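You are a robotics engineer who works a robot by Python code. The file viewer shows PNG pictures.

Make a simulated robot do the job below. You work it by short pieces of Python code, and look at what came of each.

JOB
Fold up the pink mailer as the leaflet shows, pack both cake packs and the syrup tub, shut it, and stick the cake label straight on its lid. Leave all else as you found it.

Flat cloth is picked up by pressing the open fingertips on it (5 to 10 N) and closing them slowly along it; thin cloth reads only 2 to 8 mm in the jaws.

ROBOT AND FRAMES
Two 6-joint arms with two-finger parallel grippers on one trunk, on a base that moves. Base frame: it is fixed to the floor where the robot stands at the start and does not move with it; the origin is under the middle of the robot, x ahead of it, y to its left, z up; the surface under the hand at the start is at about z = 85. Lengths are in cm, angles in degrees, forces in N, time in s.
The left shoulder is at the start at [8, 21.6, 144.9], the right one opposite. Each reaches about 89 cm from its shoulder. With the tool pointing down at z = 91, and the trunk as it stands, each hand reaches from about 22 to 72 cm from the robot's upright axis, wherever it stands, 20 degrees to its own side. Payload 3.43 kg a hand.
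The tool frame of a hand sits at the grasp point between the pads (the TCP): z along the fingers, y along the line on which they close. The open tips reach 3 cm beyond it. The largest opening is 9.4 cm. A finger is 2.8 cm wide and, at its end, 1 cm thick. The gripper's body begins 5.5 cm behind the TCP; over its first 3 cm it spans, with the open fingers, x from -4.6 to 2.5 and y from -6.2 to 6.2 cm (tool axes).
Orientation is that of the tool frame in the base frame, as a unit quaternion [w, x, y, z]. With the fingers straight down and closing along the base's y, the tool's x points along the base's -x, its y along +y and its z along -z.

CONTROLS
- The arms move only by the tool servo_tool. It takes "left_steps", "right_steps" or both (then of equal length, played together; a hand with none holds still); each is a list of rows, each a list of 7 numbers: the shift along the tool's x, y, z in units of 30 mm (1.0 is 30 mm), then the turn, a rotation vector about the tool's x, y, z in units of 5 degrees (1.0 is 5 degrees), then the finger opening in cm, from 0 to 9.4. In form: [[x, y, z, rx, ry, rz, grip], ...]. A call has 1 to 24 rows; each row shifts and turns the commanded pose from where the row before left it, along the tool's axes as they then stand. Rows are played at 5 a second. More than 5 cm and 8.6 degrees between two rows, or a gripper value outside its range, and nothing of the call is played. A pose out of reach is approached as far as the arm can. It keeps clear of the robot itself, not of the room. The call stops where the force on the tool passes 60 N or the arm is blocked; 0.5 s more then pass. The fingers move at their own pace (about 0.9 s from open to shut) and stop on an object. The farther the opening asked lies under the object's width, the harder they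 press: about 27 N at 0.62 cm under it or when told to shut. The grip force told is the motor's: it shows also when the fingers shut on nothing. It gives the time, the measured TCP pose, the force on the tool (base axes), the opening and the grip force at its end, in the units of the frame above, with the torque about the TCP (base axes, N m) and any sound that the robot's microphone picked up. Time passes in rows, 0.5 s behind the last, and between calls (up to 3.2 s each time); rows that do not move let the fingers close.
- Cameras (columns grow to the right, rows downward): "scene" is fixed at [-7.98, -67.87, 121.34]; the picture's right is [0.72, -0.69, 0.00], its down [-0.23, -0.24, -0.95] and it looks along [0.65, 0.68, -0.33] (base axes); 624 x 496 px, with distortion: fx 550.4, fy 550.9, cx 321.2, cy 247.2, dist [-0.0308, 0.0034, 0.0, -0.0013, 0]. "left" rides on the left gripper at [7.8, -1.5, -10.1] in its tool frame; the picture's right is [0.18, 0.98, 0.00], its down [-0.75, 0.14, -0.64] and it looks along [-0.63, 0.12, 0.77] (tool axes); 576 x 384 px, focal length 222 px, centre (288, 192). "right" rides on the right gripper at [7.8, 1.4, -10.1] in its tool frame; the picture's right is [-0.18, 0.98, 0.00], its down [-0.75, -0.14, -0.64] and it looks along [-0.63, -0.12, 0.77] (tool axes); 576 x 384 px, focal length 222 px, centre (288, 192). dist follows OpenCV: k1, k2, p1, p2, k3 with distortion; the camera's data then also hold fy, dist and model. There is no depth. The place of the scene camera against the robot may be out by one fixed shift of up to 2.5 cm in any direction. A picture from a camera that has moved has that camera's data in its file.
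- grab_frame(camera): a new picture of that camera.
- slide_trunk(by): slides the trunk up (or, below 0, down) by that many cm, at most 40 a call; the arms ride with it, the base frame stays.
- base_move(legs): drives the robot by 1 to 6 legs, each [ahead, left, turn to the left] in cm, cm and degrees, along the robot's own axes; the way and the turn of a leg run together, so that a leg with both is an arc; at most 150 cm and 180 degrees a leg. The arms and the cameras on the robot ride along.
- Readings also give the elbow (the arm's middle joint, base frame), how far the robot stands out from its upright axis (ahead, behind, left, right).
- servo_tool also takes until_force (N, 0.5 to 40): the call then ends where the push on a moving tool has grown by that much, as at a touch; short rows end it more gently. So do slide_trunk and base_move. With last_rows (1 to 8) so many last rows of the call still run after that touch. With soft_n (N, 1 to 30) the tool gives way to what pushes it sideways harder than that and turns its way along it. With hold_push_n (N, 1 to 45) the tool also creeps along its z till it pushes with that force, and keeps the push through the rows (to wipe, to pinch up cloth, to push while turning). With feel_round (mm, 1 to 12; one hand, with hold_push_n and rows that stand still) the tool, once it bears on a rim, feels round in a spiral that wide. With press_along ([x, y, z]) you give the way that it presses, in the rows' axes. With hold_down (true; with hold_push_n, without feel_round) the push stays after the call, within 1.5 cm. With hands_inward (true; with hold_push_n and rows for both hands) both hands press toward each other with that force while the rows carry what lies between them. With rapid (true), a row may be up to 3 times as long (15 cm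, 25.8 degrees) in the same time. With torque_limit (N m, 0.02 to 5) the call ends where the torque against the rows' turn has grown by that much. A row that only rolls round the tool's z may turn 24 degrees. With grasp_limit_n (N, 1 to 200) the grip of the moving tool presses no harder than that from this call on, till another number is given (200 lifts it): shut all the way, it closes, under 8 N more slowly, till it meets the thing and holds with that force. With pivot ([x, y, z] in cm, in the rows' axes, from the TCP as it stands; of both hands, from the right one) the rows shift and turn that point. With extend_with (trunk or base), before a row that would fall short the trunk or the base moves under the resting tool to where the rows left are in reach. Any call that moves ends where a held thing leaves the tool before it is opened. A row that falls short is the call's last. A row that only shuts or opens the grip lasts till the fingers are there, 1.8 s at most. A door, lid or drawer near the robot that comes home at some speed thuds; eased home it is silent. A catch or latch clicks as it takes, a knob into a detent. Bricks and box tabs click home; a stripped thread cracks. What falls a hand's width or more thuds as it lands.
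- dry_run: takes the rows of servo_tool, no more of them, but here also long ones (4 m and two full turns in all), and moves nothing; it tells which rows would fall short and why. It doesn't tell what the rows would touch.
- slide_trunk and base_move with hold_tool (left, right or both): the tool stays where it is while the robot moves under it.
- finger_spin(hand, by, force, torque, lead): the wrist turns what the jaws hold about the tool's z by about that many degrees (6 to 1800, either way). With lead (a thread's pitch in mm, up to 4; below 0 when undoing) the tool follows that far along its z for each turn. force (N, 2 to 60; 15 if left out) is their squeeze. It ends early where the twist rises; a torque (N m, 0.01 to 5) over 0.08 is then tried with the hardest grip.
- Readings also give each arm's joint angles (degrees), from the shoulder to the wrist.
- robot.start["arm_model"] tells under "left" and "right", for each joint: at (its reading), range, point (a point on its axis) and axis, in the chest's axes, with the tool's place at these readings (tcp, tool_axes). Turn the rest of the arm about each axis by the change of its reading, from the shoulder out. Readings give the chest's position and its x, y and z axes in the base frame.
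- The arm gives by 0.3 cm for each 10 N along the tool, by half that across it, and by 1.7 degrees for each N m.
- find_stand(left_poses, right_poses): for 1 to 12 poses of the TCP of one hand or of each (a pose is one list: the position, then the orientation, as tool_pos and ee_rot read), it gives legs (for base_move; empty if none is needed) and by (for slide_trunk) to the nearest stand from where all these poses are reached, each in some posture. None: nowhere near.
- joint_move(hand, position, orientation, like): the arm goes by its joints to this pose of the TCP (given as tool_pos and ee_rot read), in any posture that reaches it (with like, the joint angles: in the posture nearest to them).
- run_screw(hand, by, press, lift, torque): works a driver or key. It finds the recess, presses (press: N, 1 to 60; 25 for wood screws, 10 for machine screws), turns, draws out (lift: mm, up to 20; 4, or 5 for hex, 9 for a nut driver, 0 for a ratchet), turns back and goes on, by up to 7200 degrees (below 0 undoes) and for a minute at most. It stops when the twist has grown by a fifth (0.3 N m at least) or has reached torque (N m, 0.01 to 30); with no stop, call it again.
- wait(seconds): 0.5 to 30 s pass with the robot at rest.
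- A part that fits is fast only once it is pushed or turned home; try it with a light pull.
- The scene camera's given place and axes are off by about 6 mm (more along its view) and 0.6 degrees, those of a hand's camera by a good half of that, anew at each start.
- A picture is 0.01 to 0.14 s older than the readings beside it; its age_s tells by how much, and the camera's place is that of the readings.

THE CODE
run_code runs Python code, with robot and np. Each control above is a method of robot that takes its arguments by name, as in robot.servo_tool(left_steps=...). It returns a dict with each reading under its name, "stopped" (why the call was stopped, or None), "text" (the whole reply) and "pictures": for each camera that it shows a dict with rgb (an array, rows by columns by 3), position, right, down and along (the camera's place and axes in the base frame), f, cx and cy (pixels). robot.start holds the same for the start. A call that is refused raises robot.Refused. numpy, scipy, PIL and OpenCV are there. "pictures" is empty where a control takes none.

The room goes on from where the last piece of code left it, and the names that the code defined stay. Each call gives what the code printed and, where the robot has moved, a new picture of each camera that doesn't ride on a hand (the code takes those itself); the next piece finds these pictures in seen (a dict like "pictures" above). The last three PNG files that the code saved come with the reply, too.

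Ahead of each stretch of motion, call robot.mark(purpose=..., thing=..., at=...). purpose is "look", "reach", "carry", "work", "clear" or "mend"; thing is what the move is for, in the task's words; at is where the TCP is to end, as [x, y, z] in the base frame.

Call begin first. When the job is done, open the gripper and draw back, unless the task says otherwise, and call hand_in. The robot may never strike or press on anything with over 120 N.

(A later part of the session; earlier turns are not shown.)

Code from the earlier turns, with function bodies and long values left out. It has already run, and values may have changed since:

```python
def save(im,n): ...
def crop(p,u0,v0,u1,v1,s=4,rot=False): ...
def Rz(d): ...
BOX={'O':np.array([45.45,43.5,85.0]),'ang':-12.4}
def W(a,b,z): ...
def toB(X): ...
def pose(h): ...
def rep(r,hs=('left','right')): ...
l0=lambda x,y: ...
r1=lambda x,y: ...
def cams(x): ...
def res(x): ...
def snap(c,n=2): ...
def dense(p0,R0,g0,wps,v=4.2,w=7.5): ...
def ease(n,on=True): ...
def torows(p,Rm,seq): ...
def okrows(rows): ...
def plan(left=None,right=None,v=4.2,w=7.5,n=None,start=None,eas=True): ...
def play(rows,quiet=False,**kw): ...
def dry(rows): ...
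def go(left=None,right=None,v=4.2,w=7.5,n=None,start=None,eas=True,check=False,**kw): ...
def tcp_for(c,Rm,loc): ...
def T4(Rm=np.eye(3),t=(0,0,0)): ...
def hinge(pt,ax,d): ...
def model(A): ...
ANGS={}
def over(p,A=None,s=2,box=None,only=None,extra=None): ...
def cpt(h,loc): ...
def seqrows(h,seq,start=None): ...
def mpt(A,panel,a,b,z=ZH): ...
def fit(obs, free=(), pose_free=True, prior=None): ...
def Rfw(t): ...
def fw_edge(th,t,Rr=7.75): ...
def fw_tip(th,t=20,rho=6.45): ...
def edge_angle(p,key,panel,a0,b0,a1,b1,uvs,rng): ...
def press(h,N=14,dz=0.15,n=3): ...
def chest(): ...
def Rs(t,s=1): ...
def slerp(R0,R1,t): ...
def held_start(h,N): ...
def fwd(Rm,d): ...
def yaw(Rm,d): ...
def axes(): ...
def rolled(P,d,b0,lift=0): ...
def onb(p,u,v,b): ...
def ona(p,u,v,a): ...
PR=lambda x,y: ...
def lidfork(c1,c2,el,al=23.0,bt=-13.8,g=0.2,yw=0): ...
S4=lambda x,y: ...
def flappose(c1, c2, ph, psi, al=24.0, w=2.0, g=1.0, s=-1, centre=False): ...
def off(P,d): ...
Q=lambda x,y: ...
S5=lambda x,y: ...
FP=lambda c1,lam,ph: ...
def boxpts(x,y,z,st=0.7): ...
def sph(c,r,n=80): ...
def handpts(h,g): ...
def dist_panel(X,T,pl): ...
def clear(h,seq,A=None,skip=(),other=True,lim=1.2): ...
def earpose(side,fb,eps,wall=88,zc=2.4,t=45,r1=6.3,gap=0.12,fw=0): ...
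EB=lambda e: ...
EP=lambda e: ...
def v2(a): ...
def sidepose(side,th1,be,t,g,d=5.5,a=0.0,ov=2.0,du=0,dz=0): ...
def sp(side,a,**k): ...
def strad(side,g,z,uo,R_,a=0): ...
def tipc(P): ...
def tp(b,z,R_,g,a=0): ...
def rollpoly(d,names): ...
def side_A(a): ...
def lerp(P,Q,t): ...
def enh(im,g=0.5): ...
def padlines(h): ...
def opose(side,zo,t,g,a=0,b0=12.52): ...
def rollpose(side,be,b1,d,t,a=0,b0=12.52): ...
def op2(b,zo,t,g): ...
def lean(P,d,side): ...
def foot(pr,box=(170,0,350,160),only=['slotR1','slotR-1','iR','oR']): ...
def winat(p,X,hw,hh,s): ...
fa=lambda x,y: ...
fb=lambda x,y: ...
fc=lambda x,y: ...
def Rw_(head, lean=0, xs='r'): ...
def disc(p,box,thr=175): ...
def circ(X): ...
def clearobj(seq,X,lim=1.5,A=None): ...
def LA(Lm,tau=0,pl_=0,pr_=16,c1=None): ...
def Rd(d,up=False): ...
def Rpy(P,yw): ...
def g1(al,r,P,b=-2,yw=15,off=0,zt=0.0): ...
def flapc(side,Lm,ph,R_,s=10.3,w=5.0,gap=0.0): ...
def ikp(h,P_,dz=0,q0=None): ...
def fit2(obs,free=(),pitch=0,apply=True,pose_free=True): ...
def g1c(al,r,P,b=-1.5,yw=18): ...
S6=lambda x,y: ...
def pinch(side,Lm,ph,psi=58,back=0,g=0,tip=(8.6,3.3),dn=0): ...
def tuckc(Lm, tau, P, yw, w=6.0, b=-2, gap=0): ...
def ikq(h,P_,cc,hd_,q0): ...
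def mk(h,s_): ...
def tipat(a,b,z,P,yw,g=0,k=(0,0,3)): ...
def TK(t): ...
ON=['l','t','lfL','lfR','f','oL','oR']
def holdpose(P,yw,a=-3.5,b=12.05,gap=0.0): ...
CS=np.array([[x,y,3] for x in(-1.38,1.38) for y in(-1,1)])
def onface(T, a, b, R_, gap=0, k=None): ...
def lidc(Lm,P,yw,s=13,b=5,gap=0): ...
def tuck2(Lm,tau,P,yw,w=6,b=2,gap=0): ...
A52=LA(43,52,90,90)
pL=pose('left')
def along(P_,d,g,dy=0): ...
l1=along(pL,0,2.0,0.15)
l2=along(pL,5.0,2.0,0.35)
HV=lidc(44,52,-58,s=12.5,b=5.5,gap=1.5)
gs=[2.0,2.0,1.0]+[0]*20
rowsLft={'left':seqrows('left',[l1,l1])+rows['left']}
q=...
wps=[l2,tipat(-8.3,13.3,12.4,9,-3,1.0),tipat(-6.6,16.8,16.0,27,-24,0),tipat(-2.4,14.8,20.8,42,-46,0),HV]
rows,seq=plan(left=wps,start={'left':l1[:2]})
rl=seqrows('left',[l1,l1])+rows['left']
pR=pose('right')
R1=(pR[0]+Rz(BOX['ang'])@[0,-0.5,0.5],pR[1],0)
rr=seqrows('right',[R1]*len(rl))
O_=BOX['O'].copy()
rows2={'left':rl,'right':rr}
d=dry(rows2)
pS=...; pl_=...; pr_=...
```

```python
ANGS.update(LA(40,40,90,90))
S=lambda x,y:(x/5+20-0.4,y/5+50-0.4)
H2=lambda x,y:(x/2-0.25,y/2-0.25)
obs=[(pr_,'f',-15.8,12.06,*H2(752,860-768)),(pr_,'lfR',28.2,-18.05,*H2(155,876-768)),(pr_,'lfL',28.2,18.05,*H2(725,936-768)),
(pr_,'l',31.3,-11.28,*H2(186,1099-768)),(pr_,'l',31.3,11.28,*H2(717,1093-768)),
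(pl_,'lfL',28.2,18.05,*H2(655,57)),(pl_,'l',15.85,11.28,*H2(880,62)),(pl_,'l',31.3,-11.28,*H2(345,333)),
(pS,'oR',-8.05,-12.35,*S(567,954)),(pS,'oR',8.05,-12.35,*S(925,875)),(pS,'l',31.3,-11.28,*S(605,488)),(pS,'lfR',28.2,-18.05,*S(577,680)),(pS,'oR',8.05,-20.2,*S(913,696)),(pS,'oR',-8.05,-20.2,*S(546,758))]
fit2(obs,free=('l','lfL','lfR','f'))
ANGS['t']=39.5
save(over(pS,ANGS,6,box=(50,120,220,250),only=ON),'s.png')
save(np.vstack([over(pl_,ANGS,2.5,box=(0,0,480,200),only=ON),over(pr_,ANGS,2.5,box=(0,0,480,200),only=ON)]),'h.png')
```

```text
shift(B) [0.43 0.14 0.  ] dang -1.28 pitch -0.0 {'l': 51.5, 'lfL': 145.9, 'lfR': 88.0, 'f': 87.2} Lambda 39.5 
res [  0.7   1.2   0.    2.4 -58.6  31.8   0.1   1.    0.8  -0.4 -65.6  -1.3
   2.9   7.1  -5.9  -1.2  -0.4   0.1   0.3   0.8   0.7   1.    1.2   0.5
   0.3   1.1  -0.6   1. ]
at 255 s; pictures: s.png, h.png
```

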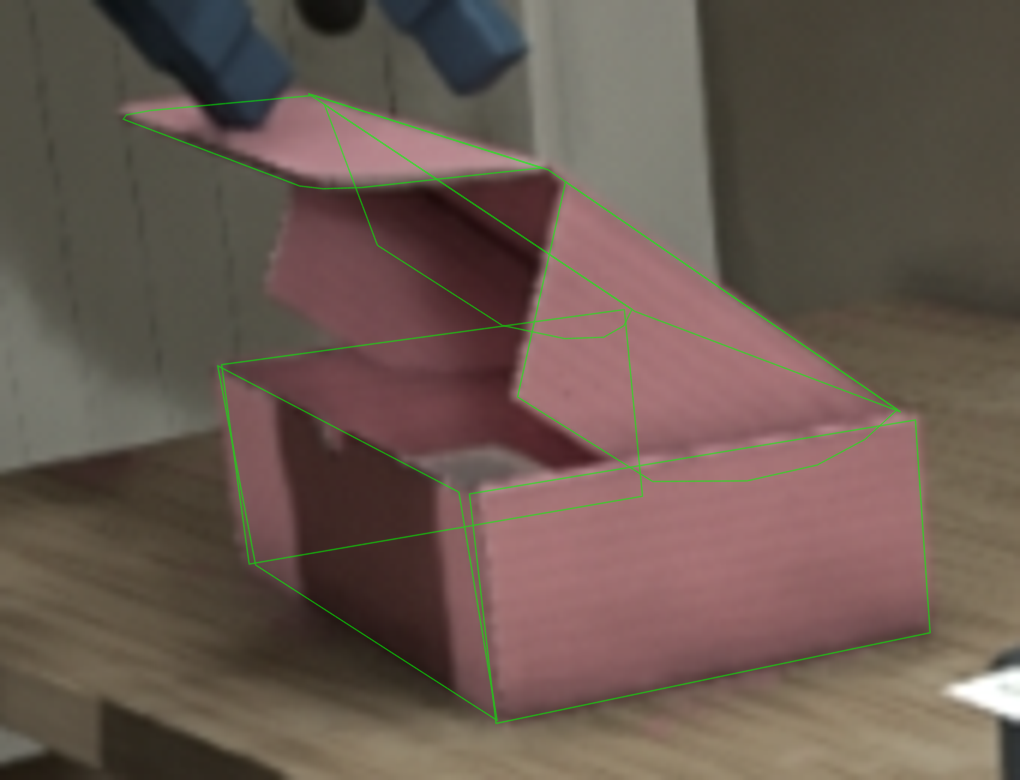

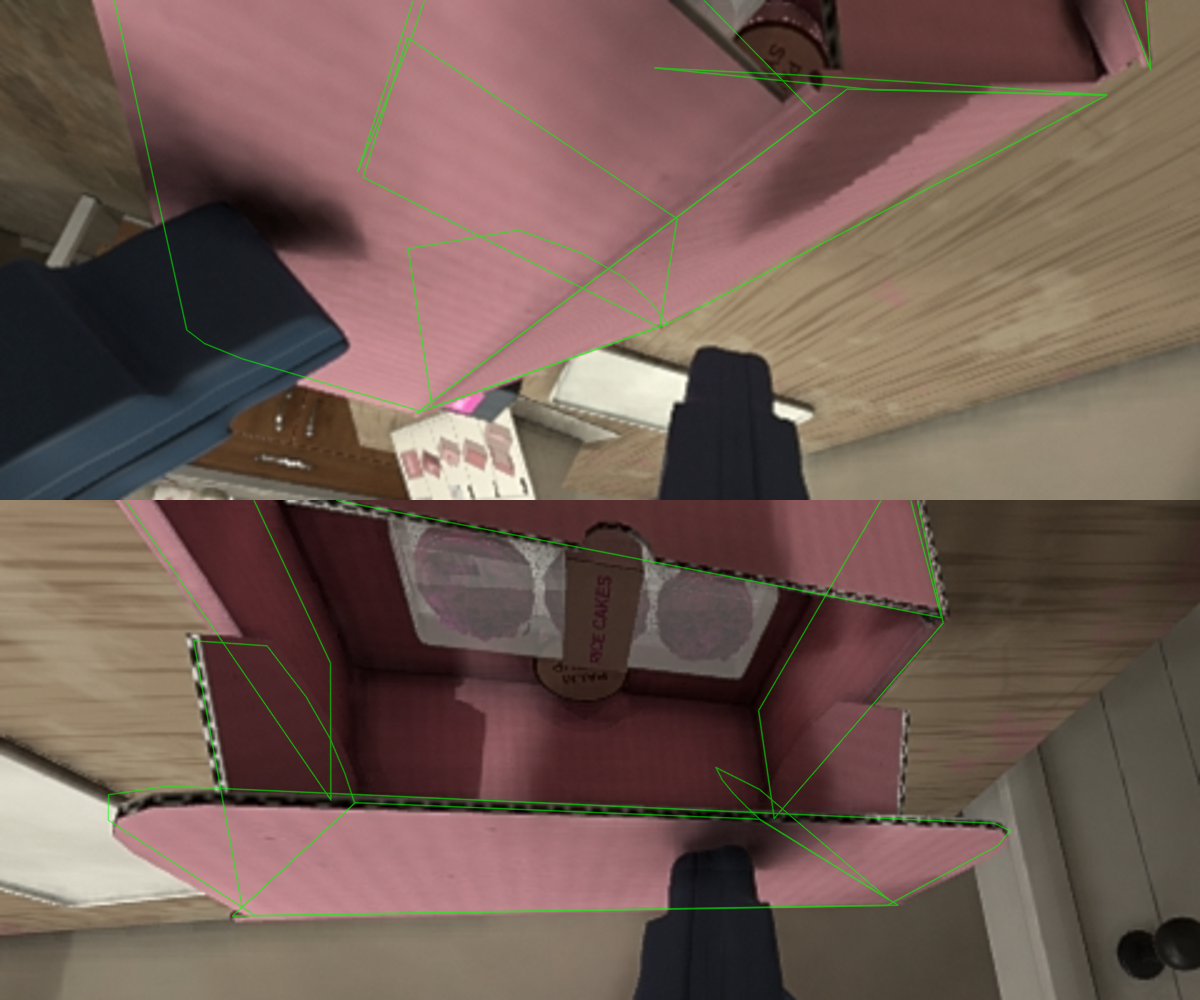

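```python
ANGS['lfL']=89
save(np.vstack([enh(crop(pl_,250,0,480,80,5)),over(pl_,ANGS,5,box=(250,0,480,80),only=ON)]),'h.png')
save(np.vstack([np.hstack([enh(crop(pr_,30,30,130,180,5)),enh(crop(pr_,320,20,420,170,5))])]),'s.png')
```

```text
at 255 s; pictures: h.png, s.png
```

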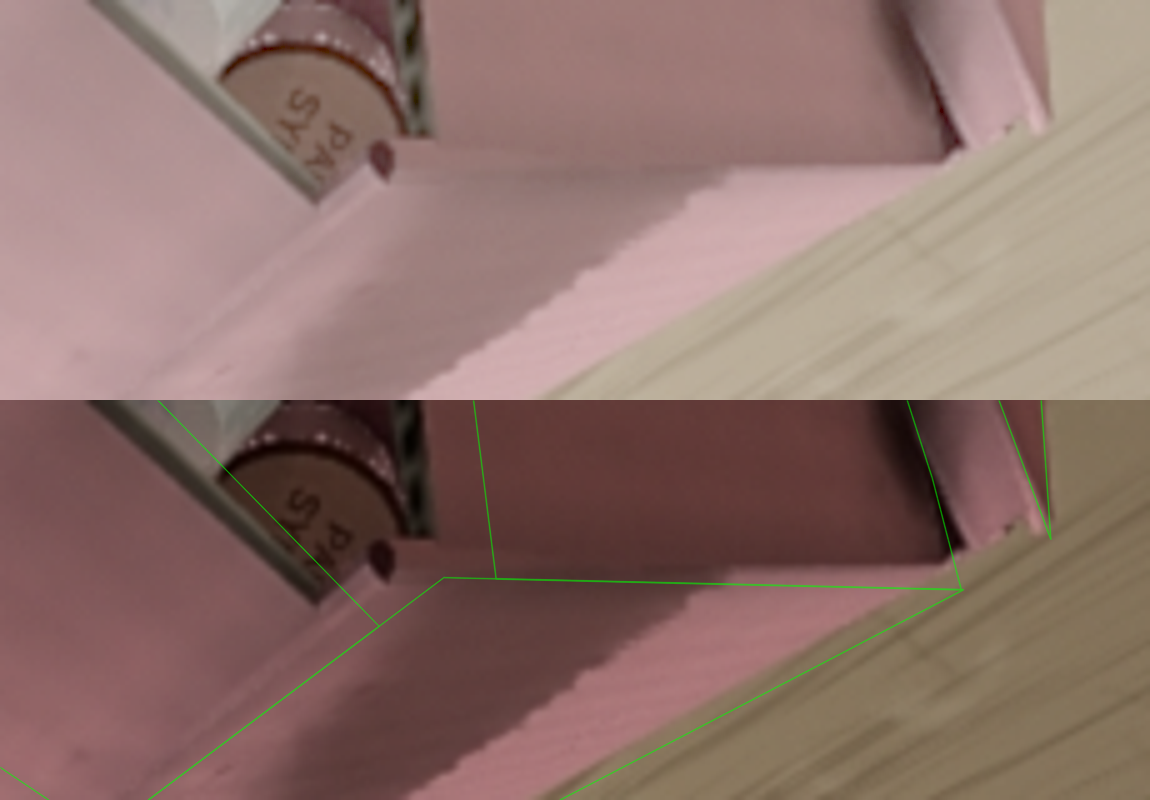

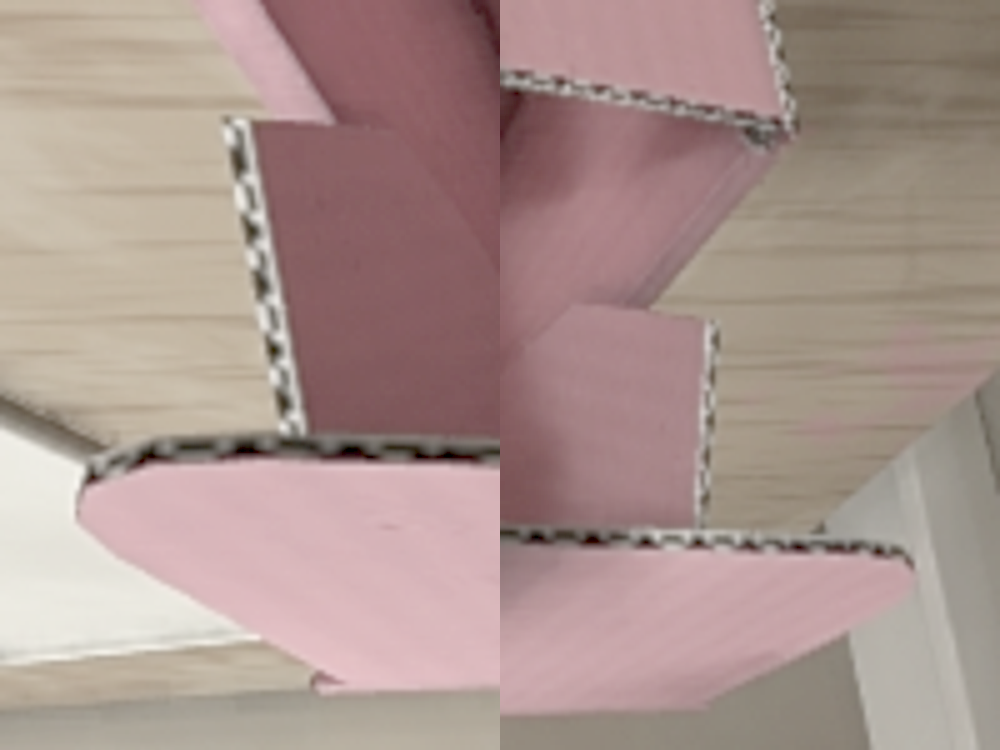

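```python
Z=lambda u0,v0,x,y,s=5:(u0+x/s-0.4,v0+y/s-0.4)
obs=[(pr_,'f',-15.8,12.06,*Z(320,20,782-500,128)),(pr_,'lfR',28.2,-18.05,*Z(30,30,236,118)),(pr_,'lfL',28.2,18.05,*Z(320,20,712-500,320)),
(pr_,'l',31.3,-11.28,*Z(30,30,315,681)),(pr_,'l',31.3,11.28,*Z(320,20,712-500,700)),
(pl_,'l',31.3,11.28,*Z(250,0,381,158)),(pl_,'lfL',30.6,11.28,*Z(250,0,425,160)),(pl_,'oL',8.05,20.2,*Z(250,0,1045,128)),(pl_,'l',31.3,-11.28,*H2(343,328)),
(pS,'oR',-8.05,-12.35,*S(567,954)),(pS,'oR',8.05,-12.35,*S(925,875)),(pS,'l',31.3,-11.28,*S(605,488)),(pS,'lfR',28.2,-18.05,*S(577,680)),(pS,'oR',8.05,-20.2,*S(913,696)),(pS,'oR',-8.05,-20.2,*S(546,758))]
fit2(obs,free=('l','lfL','lfR','f','b'))
ANGS['t']=38
print(BOX)
save(over(pS,ANGS,6,box=(50,120,220,250),only=ON),'s.png')
save(np.vstack([over(pl_,ANGS,2.5,box=(0,0,480,200),only=ON),over(pr_,ANGS,2.5,box=(0,0,480,200),only=ON)]),'h.png')
pR=pose('right'); Tt=model(ANGS)['t'][0]
for k in CS: print((np.linalg.inv(Tt)@np.r_[toB(pR[0]+pR[1]@k),1]).round(2))
```

```text
shift(B) [-0.14 -0.13  0.  ] dang 0.81 pitch 0.0 {'l': 50.5, 'lfL': 87.4, 'lfR': 90.1, 'f': 87.9, 'b': 90.0} Lambda 39.5 
res [-0.2 -0.5 -0.   1.9 -0.2  2.2 -3.9  0.3 -2.   1.1 -0.4 -0.7  2.4 -0.7
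 -0.1 -0.4 -6.4  1.5  0.2  0.4  0.5  0.8  0.5  1.1  0.5  0.5  0.5  1.1
  0.   1.3]
{'O': array([45.78775596, 44.35213827, 85.        ]), 'ang': np.float64(-3.4334393116753006)}
[34.61  1.24 -1.98  1.  ]
[35.47  3.04 -1.94  1.  ]
[36.44  0.33 -0.12  1.  ]
[37.3   2.13 -0.09  1.  ]
at 255 s; pictures: s.png, h.png
```

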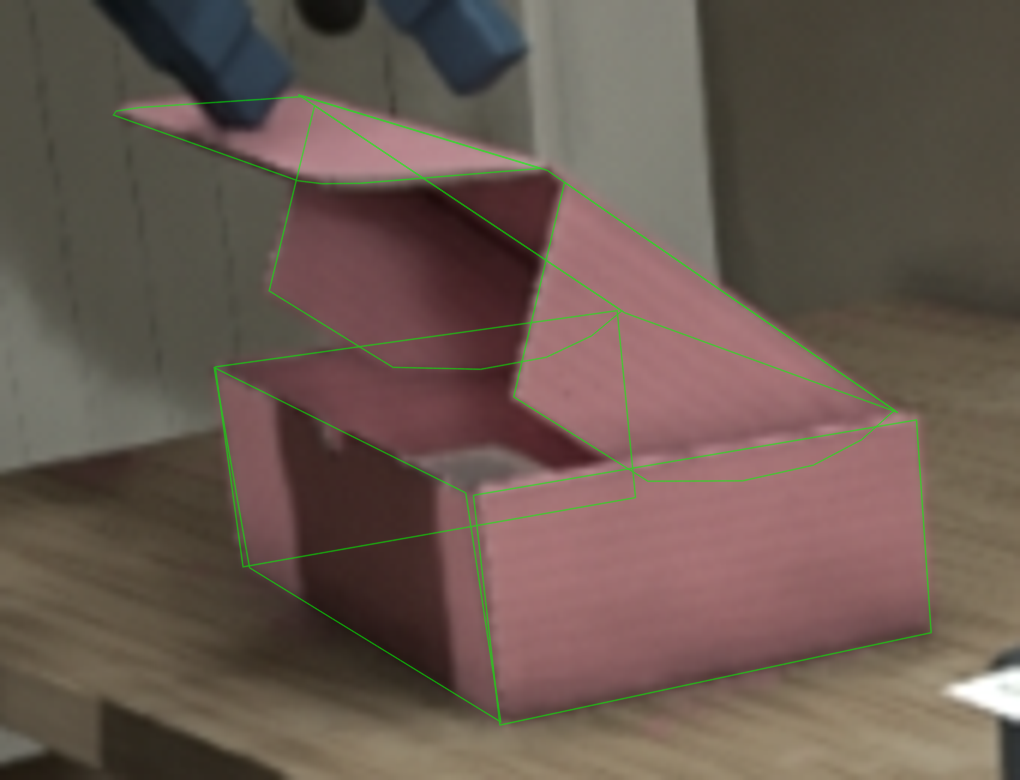

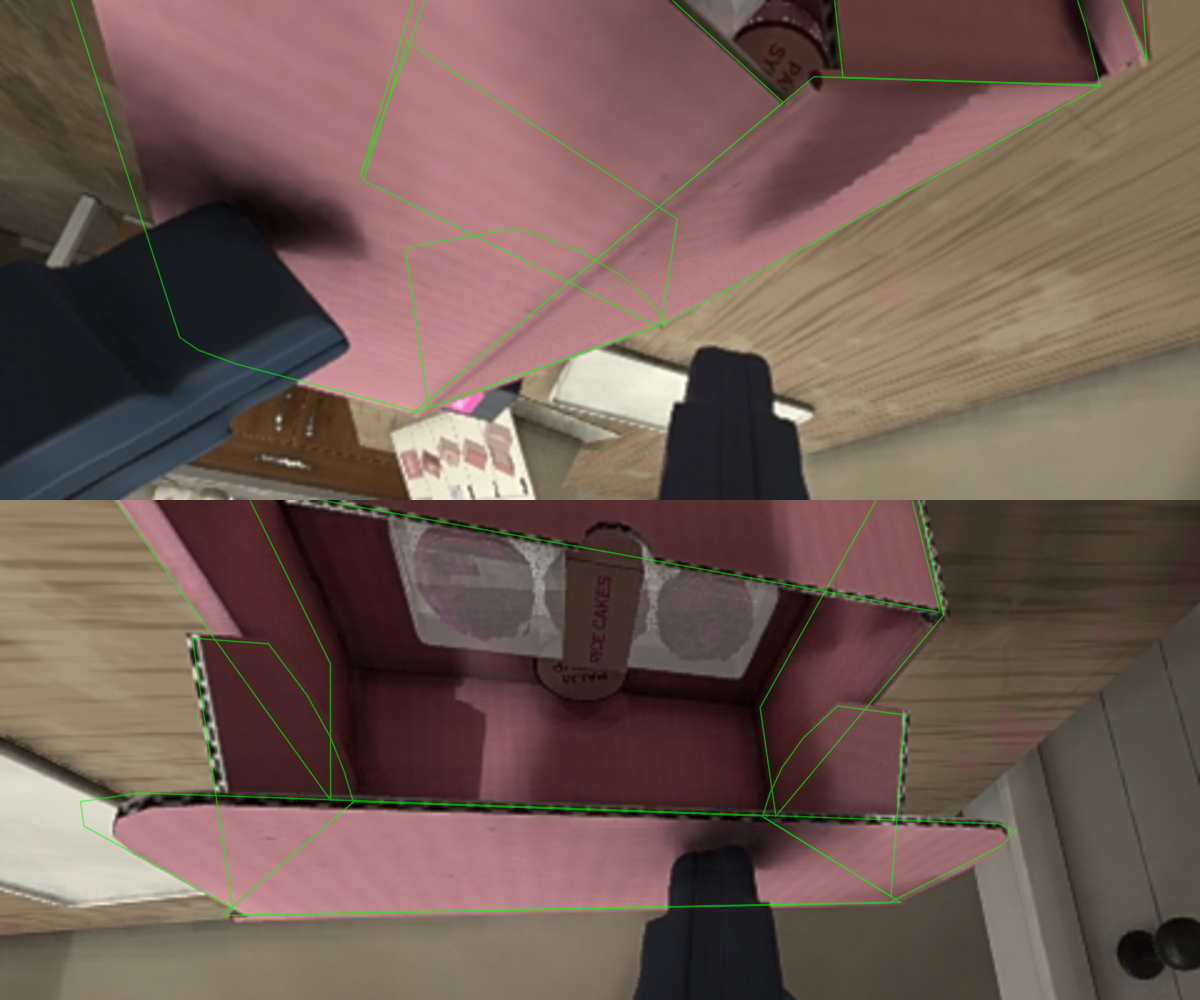

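```python
c,hd=chest()
LT=[(39.5,38),(38.6,48),(37.6,58),(36.6,68),(35.6,78),(34.6,88),(33.4,97),(32,104)]
def RK(L,t,w=5.55,b=1.25,gap=0):
    f=(t-L+1.5)/73.5; return tuck2(L,t,49-36*f,25.3-12*f,w=w,b=b,gap=gap)
print((toB(RK(39.5,38)[0])-toB(pose('right')[0])).round(2))
sRk=[RK(L,t,w=5.55-0.25*i/7) for i,(L,t) in enumerate(LT)]
for P,yw in ((56,-68),(60,-70),(58,-76)):
    sLk=[lidc(L,P,yw,s=8,b=5,gap=-0.1) for L,t in LT]
    print(P,yw,ikp('left',sLk[0])[:2],ikp('left',sLk[-1])[:2],ikp('left',lidc(0,P,yw,s=8,b=5))[:2])
    clear('left',sLk,A=lambda i:LA(*LT[i],90,90),other=sRk,lim=2.5)
clear('right',sRk,A=lambda i:LA(*LT[i],90,90),other=sLk,lim=2.5)
print([ikp('right',s)[0] for s in sRk[::2]+sRk[-1:]])
```

```text
[ 0.01  0.01 -0.12]
56 -68 (array([-10,  41,   0,  71,  31, -97, -60]), np.float64(0.0)) (array([-10,  39,   0,  72,  31, -96, -60]), np.float64(0.0)) (array([-10,  35,   0,  72,  31, -92, -63]), np.float64(0.0))
CLEAR left {('fing', 'l'): (0.01, 6), ('body', 'l'): (2.09, 0), ('body', 't'): (2.05, 0)}
60 -70 (array([-12,  43,   0,  69,  28, -99, -61]), np.float64(0.0)) (array([-12,  41,   0,  70,  28, -98, -61]), np.float64(0.0)) (array([-12,  37,   0,  70,  28, -94, -64]), np.float64(0.0))
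CLEAR left {('fing', 'l'): (0.01, 6), ('body', 'l'): (2.49, 0), ('body', 't'): (2.45, 0)}
58 -76 (array([-11,  44,   0,  65,  31, -99, -68]), np.float64(0.0)) (array([-11,  43,   0,  67,  31, -99, -68]), np.float64(0.0)) (array([-11,  38,   0,  67,  31, -95, -70]), np.float64(0.0))
CLEAR left {('fing', 'l'): (0.01, 6), ('body', 'l'): (2.32, 0), ('body', 't'): (2.28, 0)}
CLEAR right {('fing', 't'): (0.11, 7), ('fing', 'l'): (2.5, 7)}
[array([-26,  13,   0, 124,  -7, -96,   7]), array([-28,   4,   0, 124, -14, -78,  14]), array([-31,  -2,   0, 120, -24, -60,  24]), array([-33,  -5,   0, 113, -41, -45,  41]), array([-34,  -5,   0, 109, -50, -41,  50])]
at 255 s; pictures: none, as the robot has not moved
```

```python
sLk=[lidc(L,56,-68,s=8,b=5,gap=-0.12) for L,t in LT]
rows,seq=plan(left=[lidc(39.5,55,-65,s=9,b=5.1,gap=0.9),sLk[0]],v=3.0)
clear('left',seq['left'],A=ANGS,lim=1.5)
n0=len(rows['left']); pR=pose('right')
rl=rows['left']+seqrows('left',sLk[1:4],start=sLk[0][:2])
rr=[[0,0,0,0,0,0,0]]*n0+seqrows('right',sRk[1:4])
rows2={'left':rl,'right':rr}; d=dry(rows2)
if 'every row' in d['text']:
    robot.mark(purpose='work',thing='front tuck flap of the lid',at=list(map(float,sRk[-1][0])))
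    r=play(rows2,until_force=15)
    A=LA(36.6,68,88,90)
    pS=snap('scene'); pl_=snap('left'); pr_=snap('right')
    save(over(pS,A,6,box=(50,120,220,250),only=ON),'s.png')
    save(np.vstack([over(pl_,A,2,box=(0,0,576,250),only=ON),over(pr_,A,2,box=(0,0,576,250),only=ON)]),'h.png')
```

```text
CLEAR left {('fing', 'l'): (0.02, 2)}
DRY 6 every row is in reach
t 259.6 stopped: None
  left W [ 47.86  49.74 101.57] B [ 1.75  5.5  16.57] z [ 0.211 -0.516 -0.831] x [-0.311  0.77  -0.557] F(B) [-0.7  0.2 -0.1] M [-0.02, -0.03, 0.0] w 0.0 g 19.5 q [-10  40   0  71  31 -96 -60]
  right W [ 34.85  45.71 102.44] B [-11.     0.7   17.44] z [ 0.79   0.284 -0.544] x [-0.512 -0.184 -0.839] F(B) [0.1 0.5 1.9] M [0.0, 0.02, -0.01] w 0.01 g 21.6 q [-30   0   0 123 -19 -69  18]
  > left joints allow a turn about the tool's z of: [110.0, -230.0]
  > right joints allow a turn about the tool's z of: [150.0, -190.0]
  > stops so far: 1, the hardest at 61 N
at 260 s; pictures: scene, s.png, h.png
```

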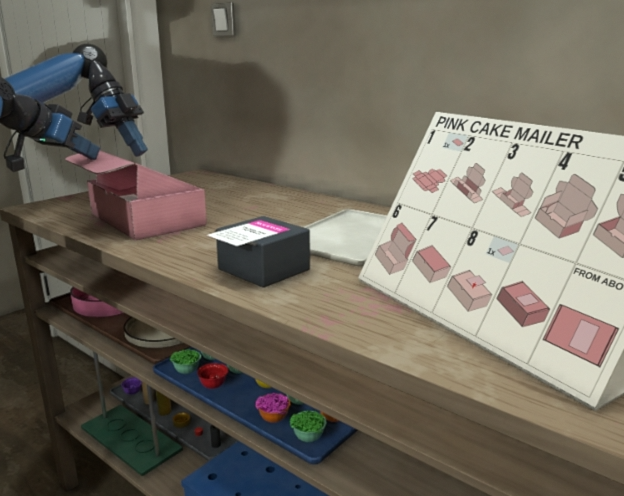

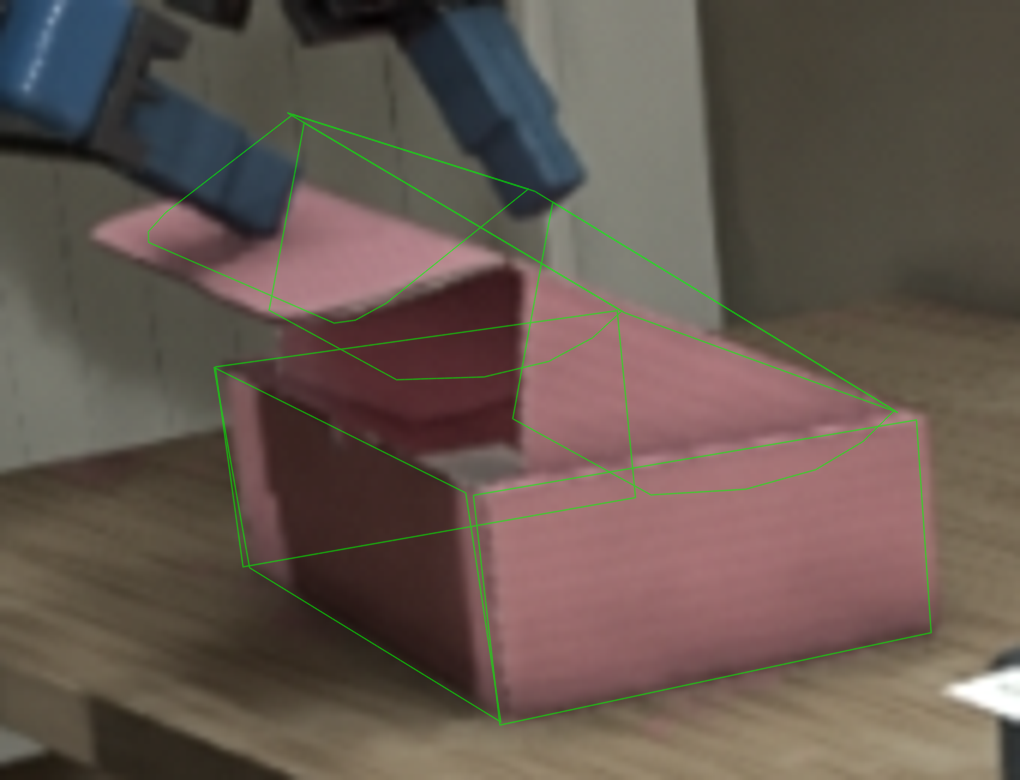

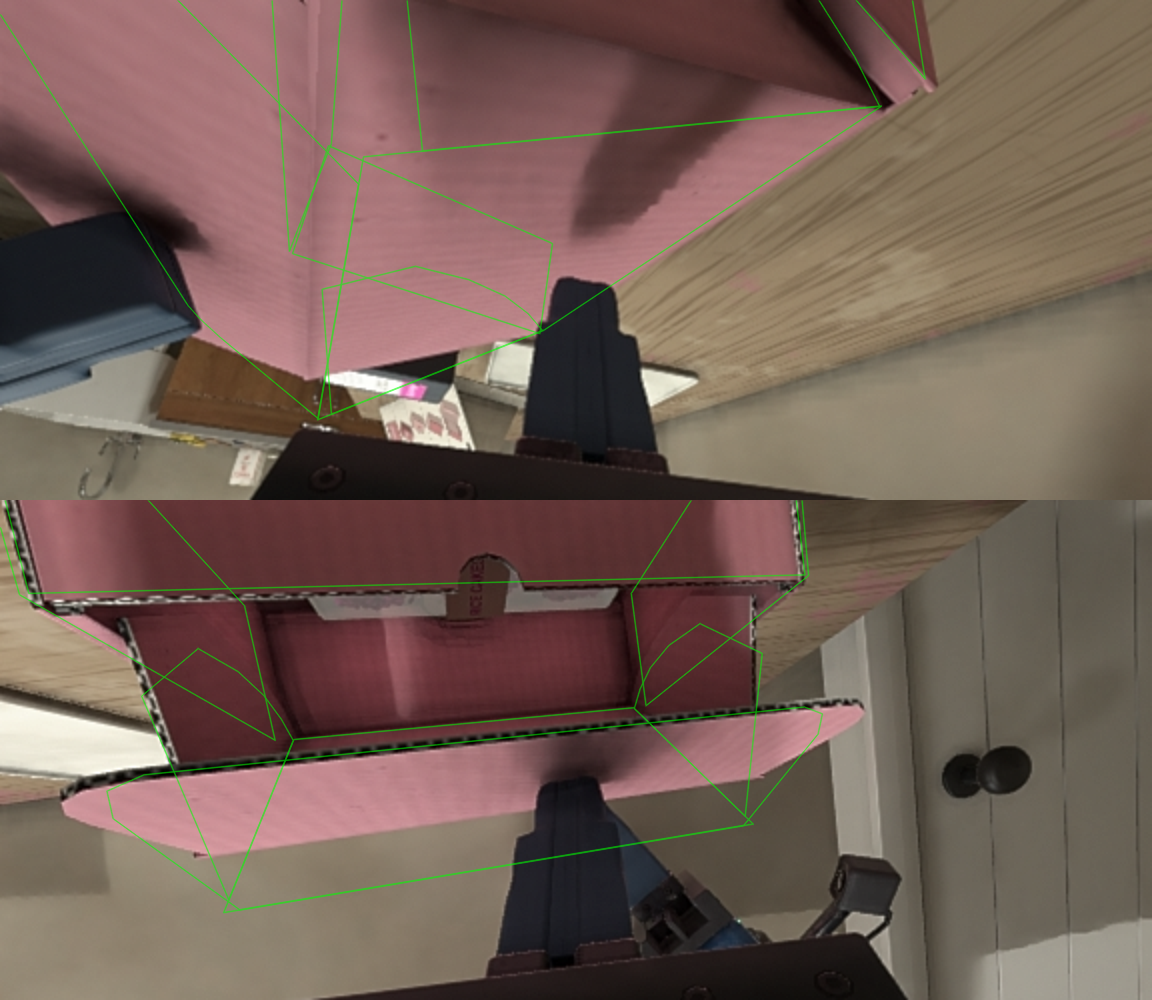

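```python
pR=pose('right'); print('lower edge',toB(pR[0]+pR[1]@[1.38,0,3]).round(2))
K=(1.38,0,3)
wps=[tipat(-10.6,1.1,17.2,38,14,0,K),tipat(-13.0,0.8,18.8,43,7,0,K)]
rows,seq=plan(right=wps,v=2.2); d=dry(rows)
clear('right',seq['right'][-1:],A=LA(36,22,90,90),lim=2)
print(ikp('right',wps[-1]))
if 'every row' in d['text']:
    robot.mark(purpose='mend',thing='front tuck flap of the lid',at=list(map(float,wps[-1][0])))
    r=play(rows); rep(r,['left'])
    A=LA(33,24,88,90)
    pS=snap('scene'); pl_=snap('left'); pr_=snap('right')
    save(over(pS,A,6,box=(50,120,220,250),only=ON),'s.png')
    save(np.vstack([over(pl_,A,2,box=(0,0,576,250),only=ON),over(pr_,A,2,box=(0,0,576,250),only=ON)]),'h.png')
```

```text
lower edge [-9.34  1.3  14.65]
DRY 4 every row is in reach
CLEAR right {('fing', 't'): (0.82, 0)}
(array([-37,   9,   0, 127, -29, -97,  27]), np.float64(0.0), array([ -1.,  28., 100.]))
t 260.8 stopped: None
  left W [ 47.9   49.75 101.58] B [ 1.79  5.51 16.58] z [ 0.214 -0.515 -0.83 ] x [-0.311  0.77  -0.557] F(B) [ 0.3 -0.1  1.2] M [-0.03, 0.0, -0.01] w 0.0 g 19.0 q [-10  40   0  71  31 -96 -60]
  right W [ 31.58  45.9  106.96] B [-14.27   0.69  21.96] z [ 0.728  0.087 -0.68 ] x [-0.675 -0.08  -0.734] F(B) [-0.1 -0.1  0.1] M [-0.01, -0.02, 0.0] w 0.01 g 21.3 q [-38   9   0 128 -29 -96  27]
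  > right joints allow a turn about the tool's z of: [140.0, -200.0]
  > stops so far: 1, the hardest at 61 N
t 260.8 stopped: None
  left W [ 47.9   49.75 101.58] B [ 1.79  5.51 16.58] z [ 0.214 -0.515 -0.83 ] x [-0.311  0.77  -0.557] F(B) [ 0.3 -0.1  1.2] M [-0.03, 0.0, -0.01] w 0.0 g 19.0 q [-10  40   0  71  31 -96 -60]
  > right joints allow a turn about the tool's z of: [140.0, -200.0]
  > stops so far: 1, the hardest at 61 N
at 261 s; pictures: scene, s.png, h.png
```

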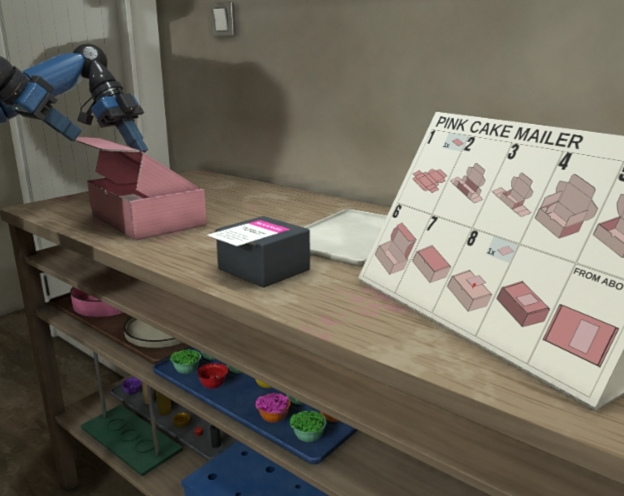

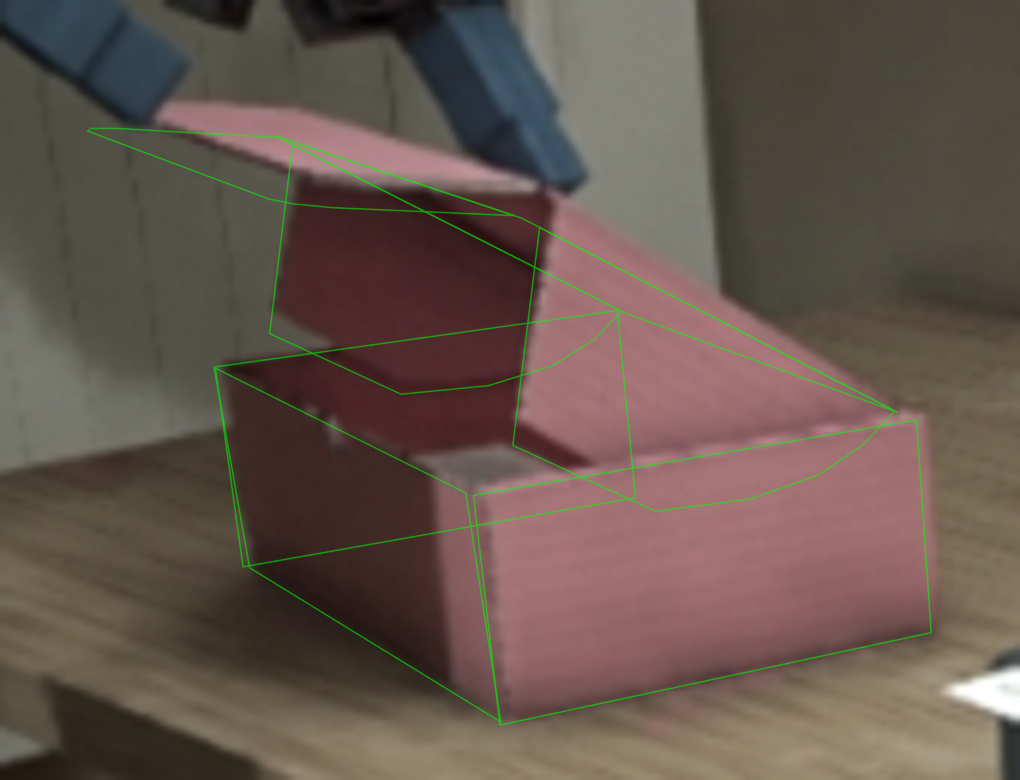

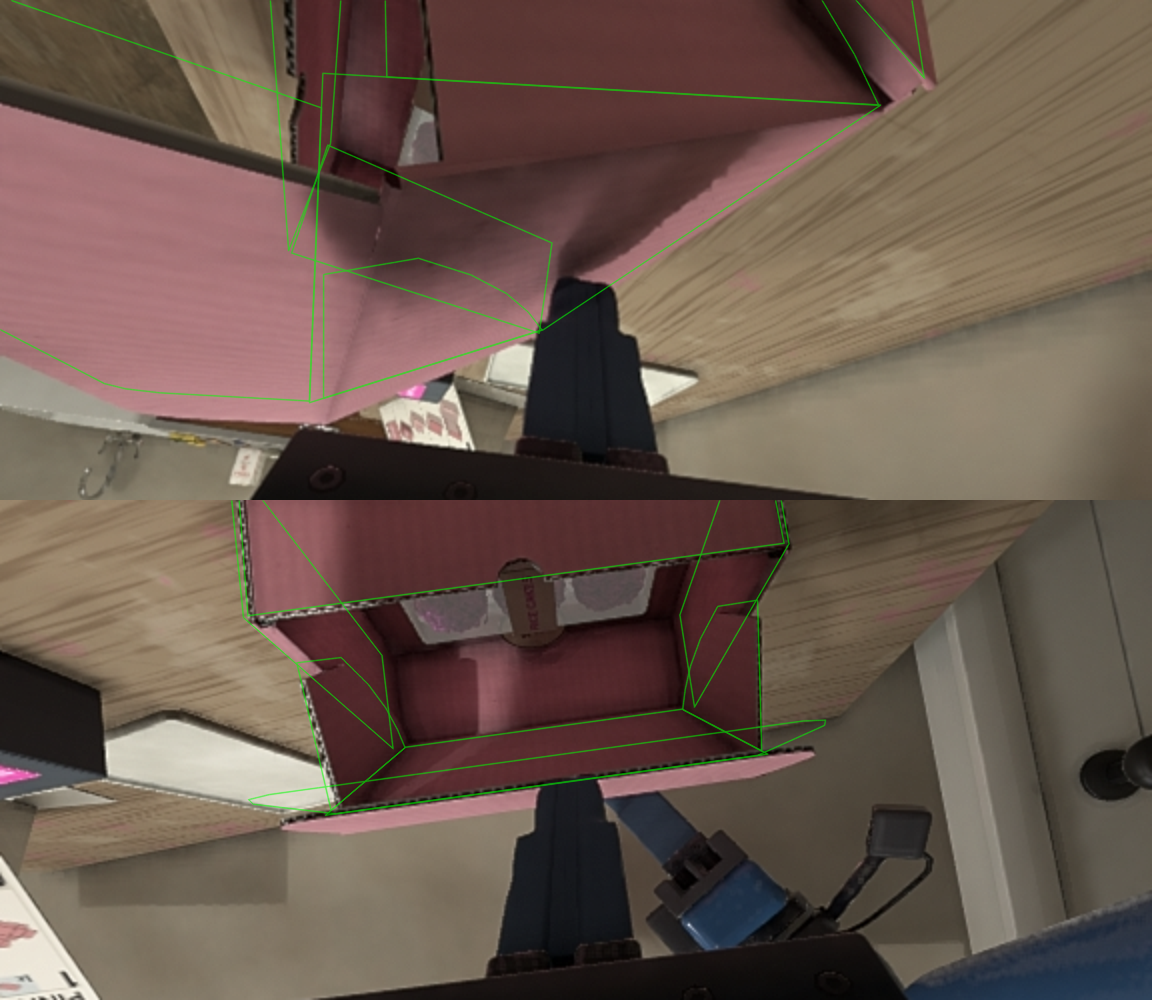

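```python
ANGS.update(LA(37,28,88,90))
S6=lambda x,y:(x/6+50-0.42,y/6+120-0.42)
obs=[(pr_,'f',-15.8,12.06,*H2(782,546-500)),(pr_,'f',-15.8,-12.06,*H2(257,620-500)),(pr_,'lfR',28.2,-18.05,*H2(304,678-500)),(pr_,'lfL',28.2,18.05,*H2(757,616-500)),
(pl_,'l',31.3,11.28,*H2(392,180)),(pl_,'lfL',30.6,11.28,*H2(440,166)),(pl_,'oL',8.05,20.2,*H2(933,86)),(pl_,'l',31.3,-11.28,*H2(327,418)),
(pS,'oR',-8.05,-12.35,*S6(506,721)),(pS,'oR',8.05,-12.35,*S6(939,630)),(pS,'l',31.3,-11.28,*S6(538,186)),(pS,'lfR',28.2,-18.05,*S6(515,417)),(pS,'oR',8.05,-20.2,*S6(923,414)),(pS,'oR',-8.05,-20.2,*S6(482,489))]
fit2(obs,free=('l','lfL','lfR','f','b'))
print(BOX)
ANGS['t']=28
save(over(pS,ANGS,6,box=(50,120,220,250),only=ON),'s.png')
save(np.vstack([over(pl_,ANGS,2,box=(0,0,576,250),only=ON),over(pr_,ANGS,3,box=(96,0,480,200),only=ON)]),'h.png')
pL=pose('left'); Tl=model(ANGS)['l'][0]
for k in CS: print((np.linalg.inv(Tl)@np.r_[toB(pL[0]+pL[1]@k),1]).round(2))
```

```text
shift(B) [0.35 0.04 0.  ] dang -0.15 pitch -0.0 {'l': 51.8, 'lfL': 88.8, 'lfR': 90.3, 'f': 87.7, 'b': 91.0} Lambda 37.1 
res [-0.   1.7 -1.5 -0.1  0.3  3.8  0.2  4.3 -1.4 -2.8  2.8  0.5 -0.6 -0.6
 -2.4  2.1  0.8  0.6  0.3  0.5  1.   0.4  0.7 -0.2  0.6  1.1  0.4  1.1]
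{'O': array([46.143298  , 44.37446719, 85.        ]), 'ang': np.float64(-3.58198559759606)}
[24.88  2.49 -1.55  1.  ]
[23.41  3.25 -2.68  1.  ]
[24.64  4.61  0.2   1.  ]
[23.17  5.37 -0.93  1.  ]
at 261 s; pictures: s.png, h.png
```

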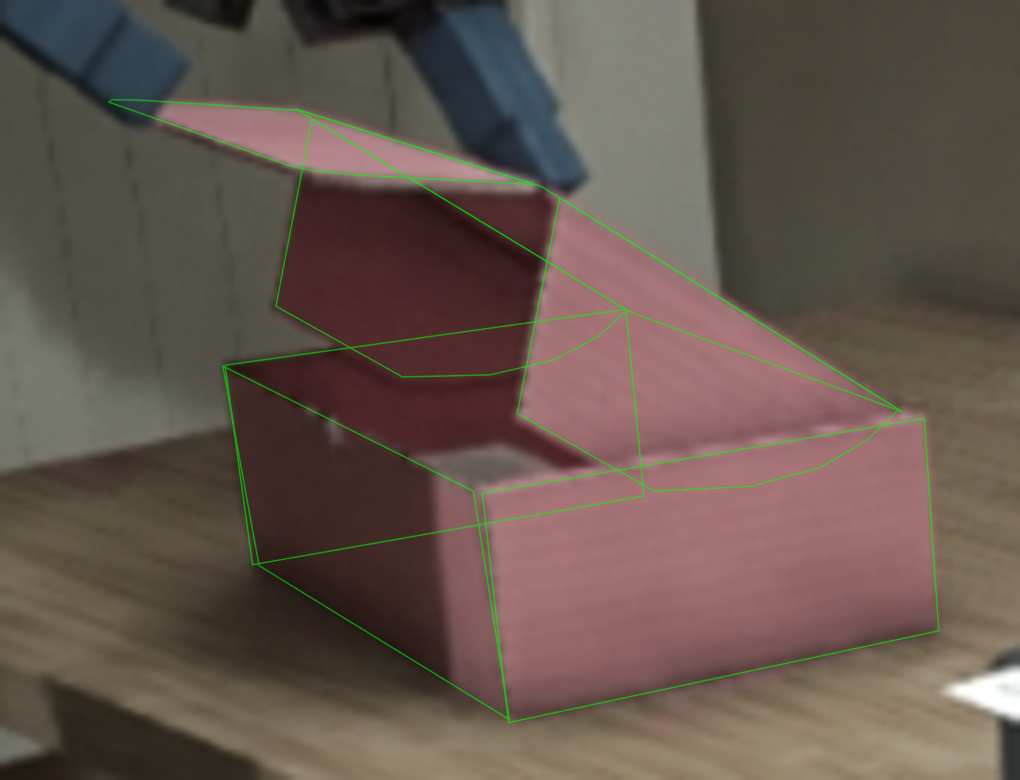

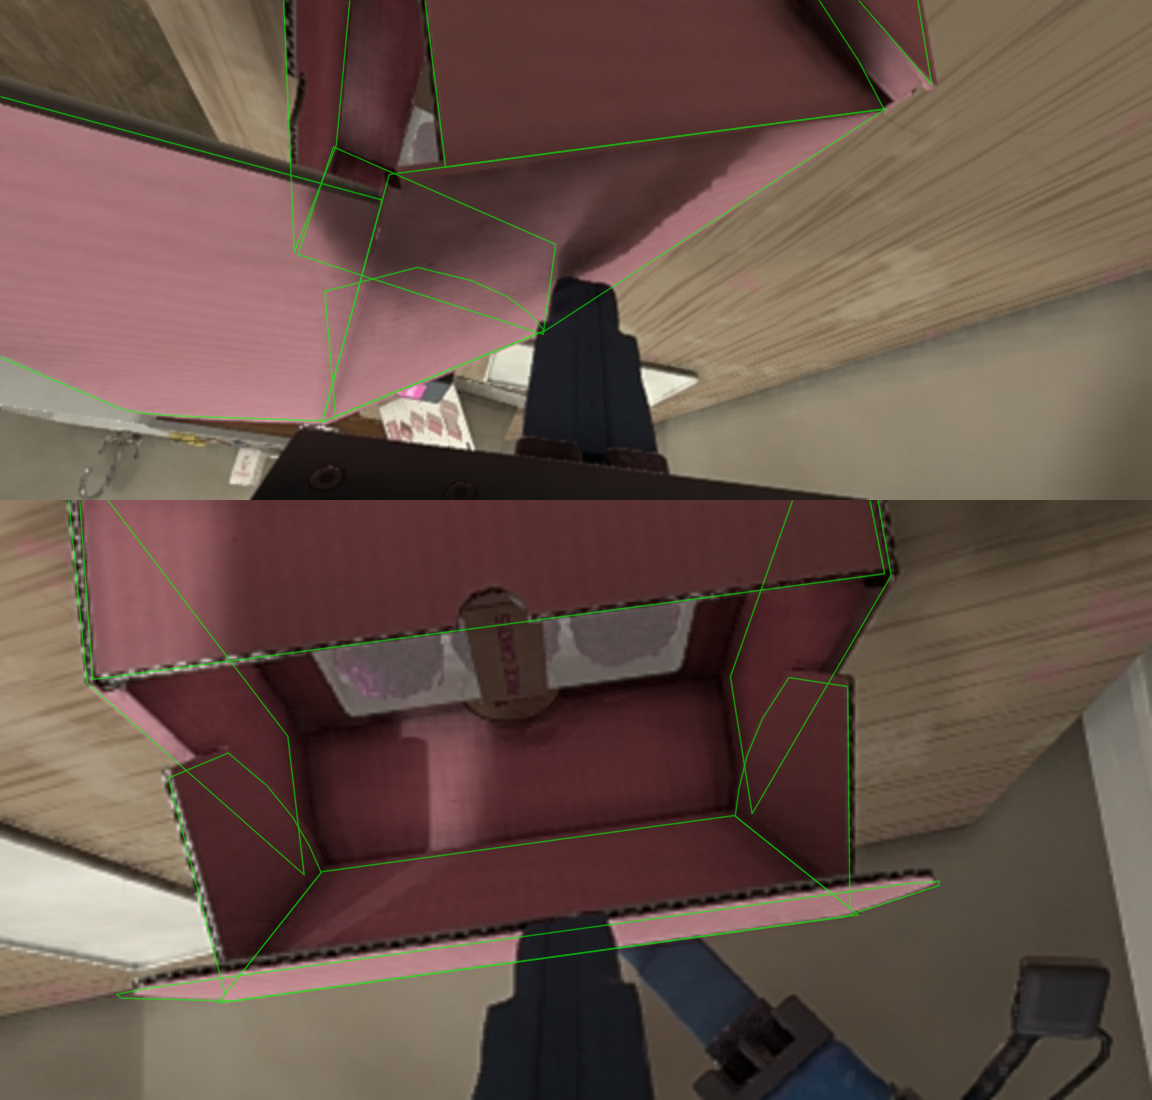

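```python
ANGS['t']=29.5; L1=37.1
def edgec(Lm,tau,P,x=0.0,gap=0,b=0.8,yw=1.5,Lt=7.1):
    E=mpt(LA(Lm,tau),'t',31.3+Lt,b,0.03); R_=Rpy(P,yw)
    return (tcp_for(W(*E),R_,[x,0,3+gap]),R_,0)
Pf=lambda t:np.interp(t,[30,45,60,75,90,104],[44,42,36,30,23,16])
eps=lambda t:np.interp(t,[30,45,60,104],[0,0.8,1.3,1.5])
ts=[31,41,50,59,68]
sE=[edgec(L1,29.5,44,x=-0.15,gap=0.7,yw=3)]+[edgec(L1+eps(t),t,Pf(t),x=-0.15) for t in ts]
for s in sE: print(toB(s[0]+s[1]@[0,0,3]).round(2),ikp('right',s)[0])
clear('right',sE,A=lambda i:LA(L1,([29.5]+ts)[i],90,90),lim=2)
rows={'right':seqrows('right',sE)}; d=dry(rows)
if 'every row' in d['text']:
    robot.mark(purpose='work',thing='front tuck flap of the lid',at=list(map(float,edgec(L1,104,16)[0])))
    r=play(rows,until_force=18)
    A=LA(L1,68,88,90)
    pS=snap('scene'); pl_=snap('left'); pr_=snap('right')
    save(over(pS,A,6,box=(50,120,220,250),only=ON),'s.png')
    save(np.vstack([over(pl_,A,2,box=(0,0,576,250),only=ON),over(pr_,A,2,box=(0,0,576,250),only=ON)]),'h.png')
```

```text
[-12.2    0.77  18.79] [-38  10   0 125 -31 -97  31]
[-11.71   0.8   18.14] [-38  10   0 123 -32 -97  33]
[-11.66   0.8   17.08] [-38   8   0 122 -33 -93  34]
[-11.47   0.8   16.1 ] [-39   6   0 121 -35 -89  36]
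[-11.12   0.8   15.12] [-40   4   0 119 -38 -83  39]
[-10.64   0.8   14.12] [-40   2   0 117 -41 -78  42]
CLEAR right {('fing', 't'): (0.01, 2)}
DRY 6 every row is in reach
t 263.9 stopped: None
  left W [ 47.81  49.72 101.61] B [ 1.33  5.44 16.61] z [ 0.211 -0.514 -0.831] x [-0.314  0.77  -0.556] F(B) [ 0.2 -0.4 -0.2] M [0.02, -0.01, 0.01] w 0.0 g 20.1 q [-10  40   0  71  31 -96 -60]
  right W [ 33.12  45.91 100.62] B [-13.09   0.72  15.62] z [ 0.841  0.022 -0.54 ] x [-0.54  -0.012 -0.841] F(B) [-2.1 -0.7  1.9] M [0.02, -0.02, 0.01] w 0.01 g 21.7 q [-40   2   0 117 -41 -77  43]
  > right joints allow a turn about the tool's z of: [130.0, -210.0]
  > stops so far: 1, the hardest at 61 N
at 264 s; pictures: scene, s.png, h.png
```

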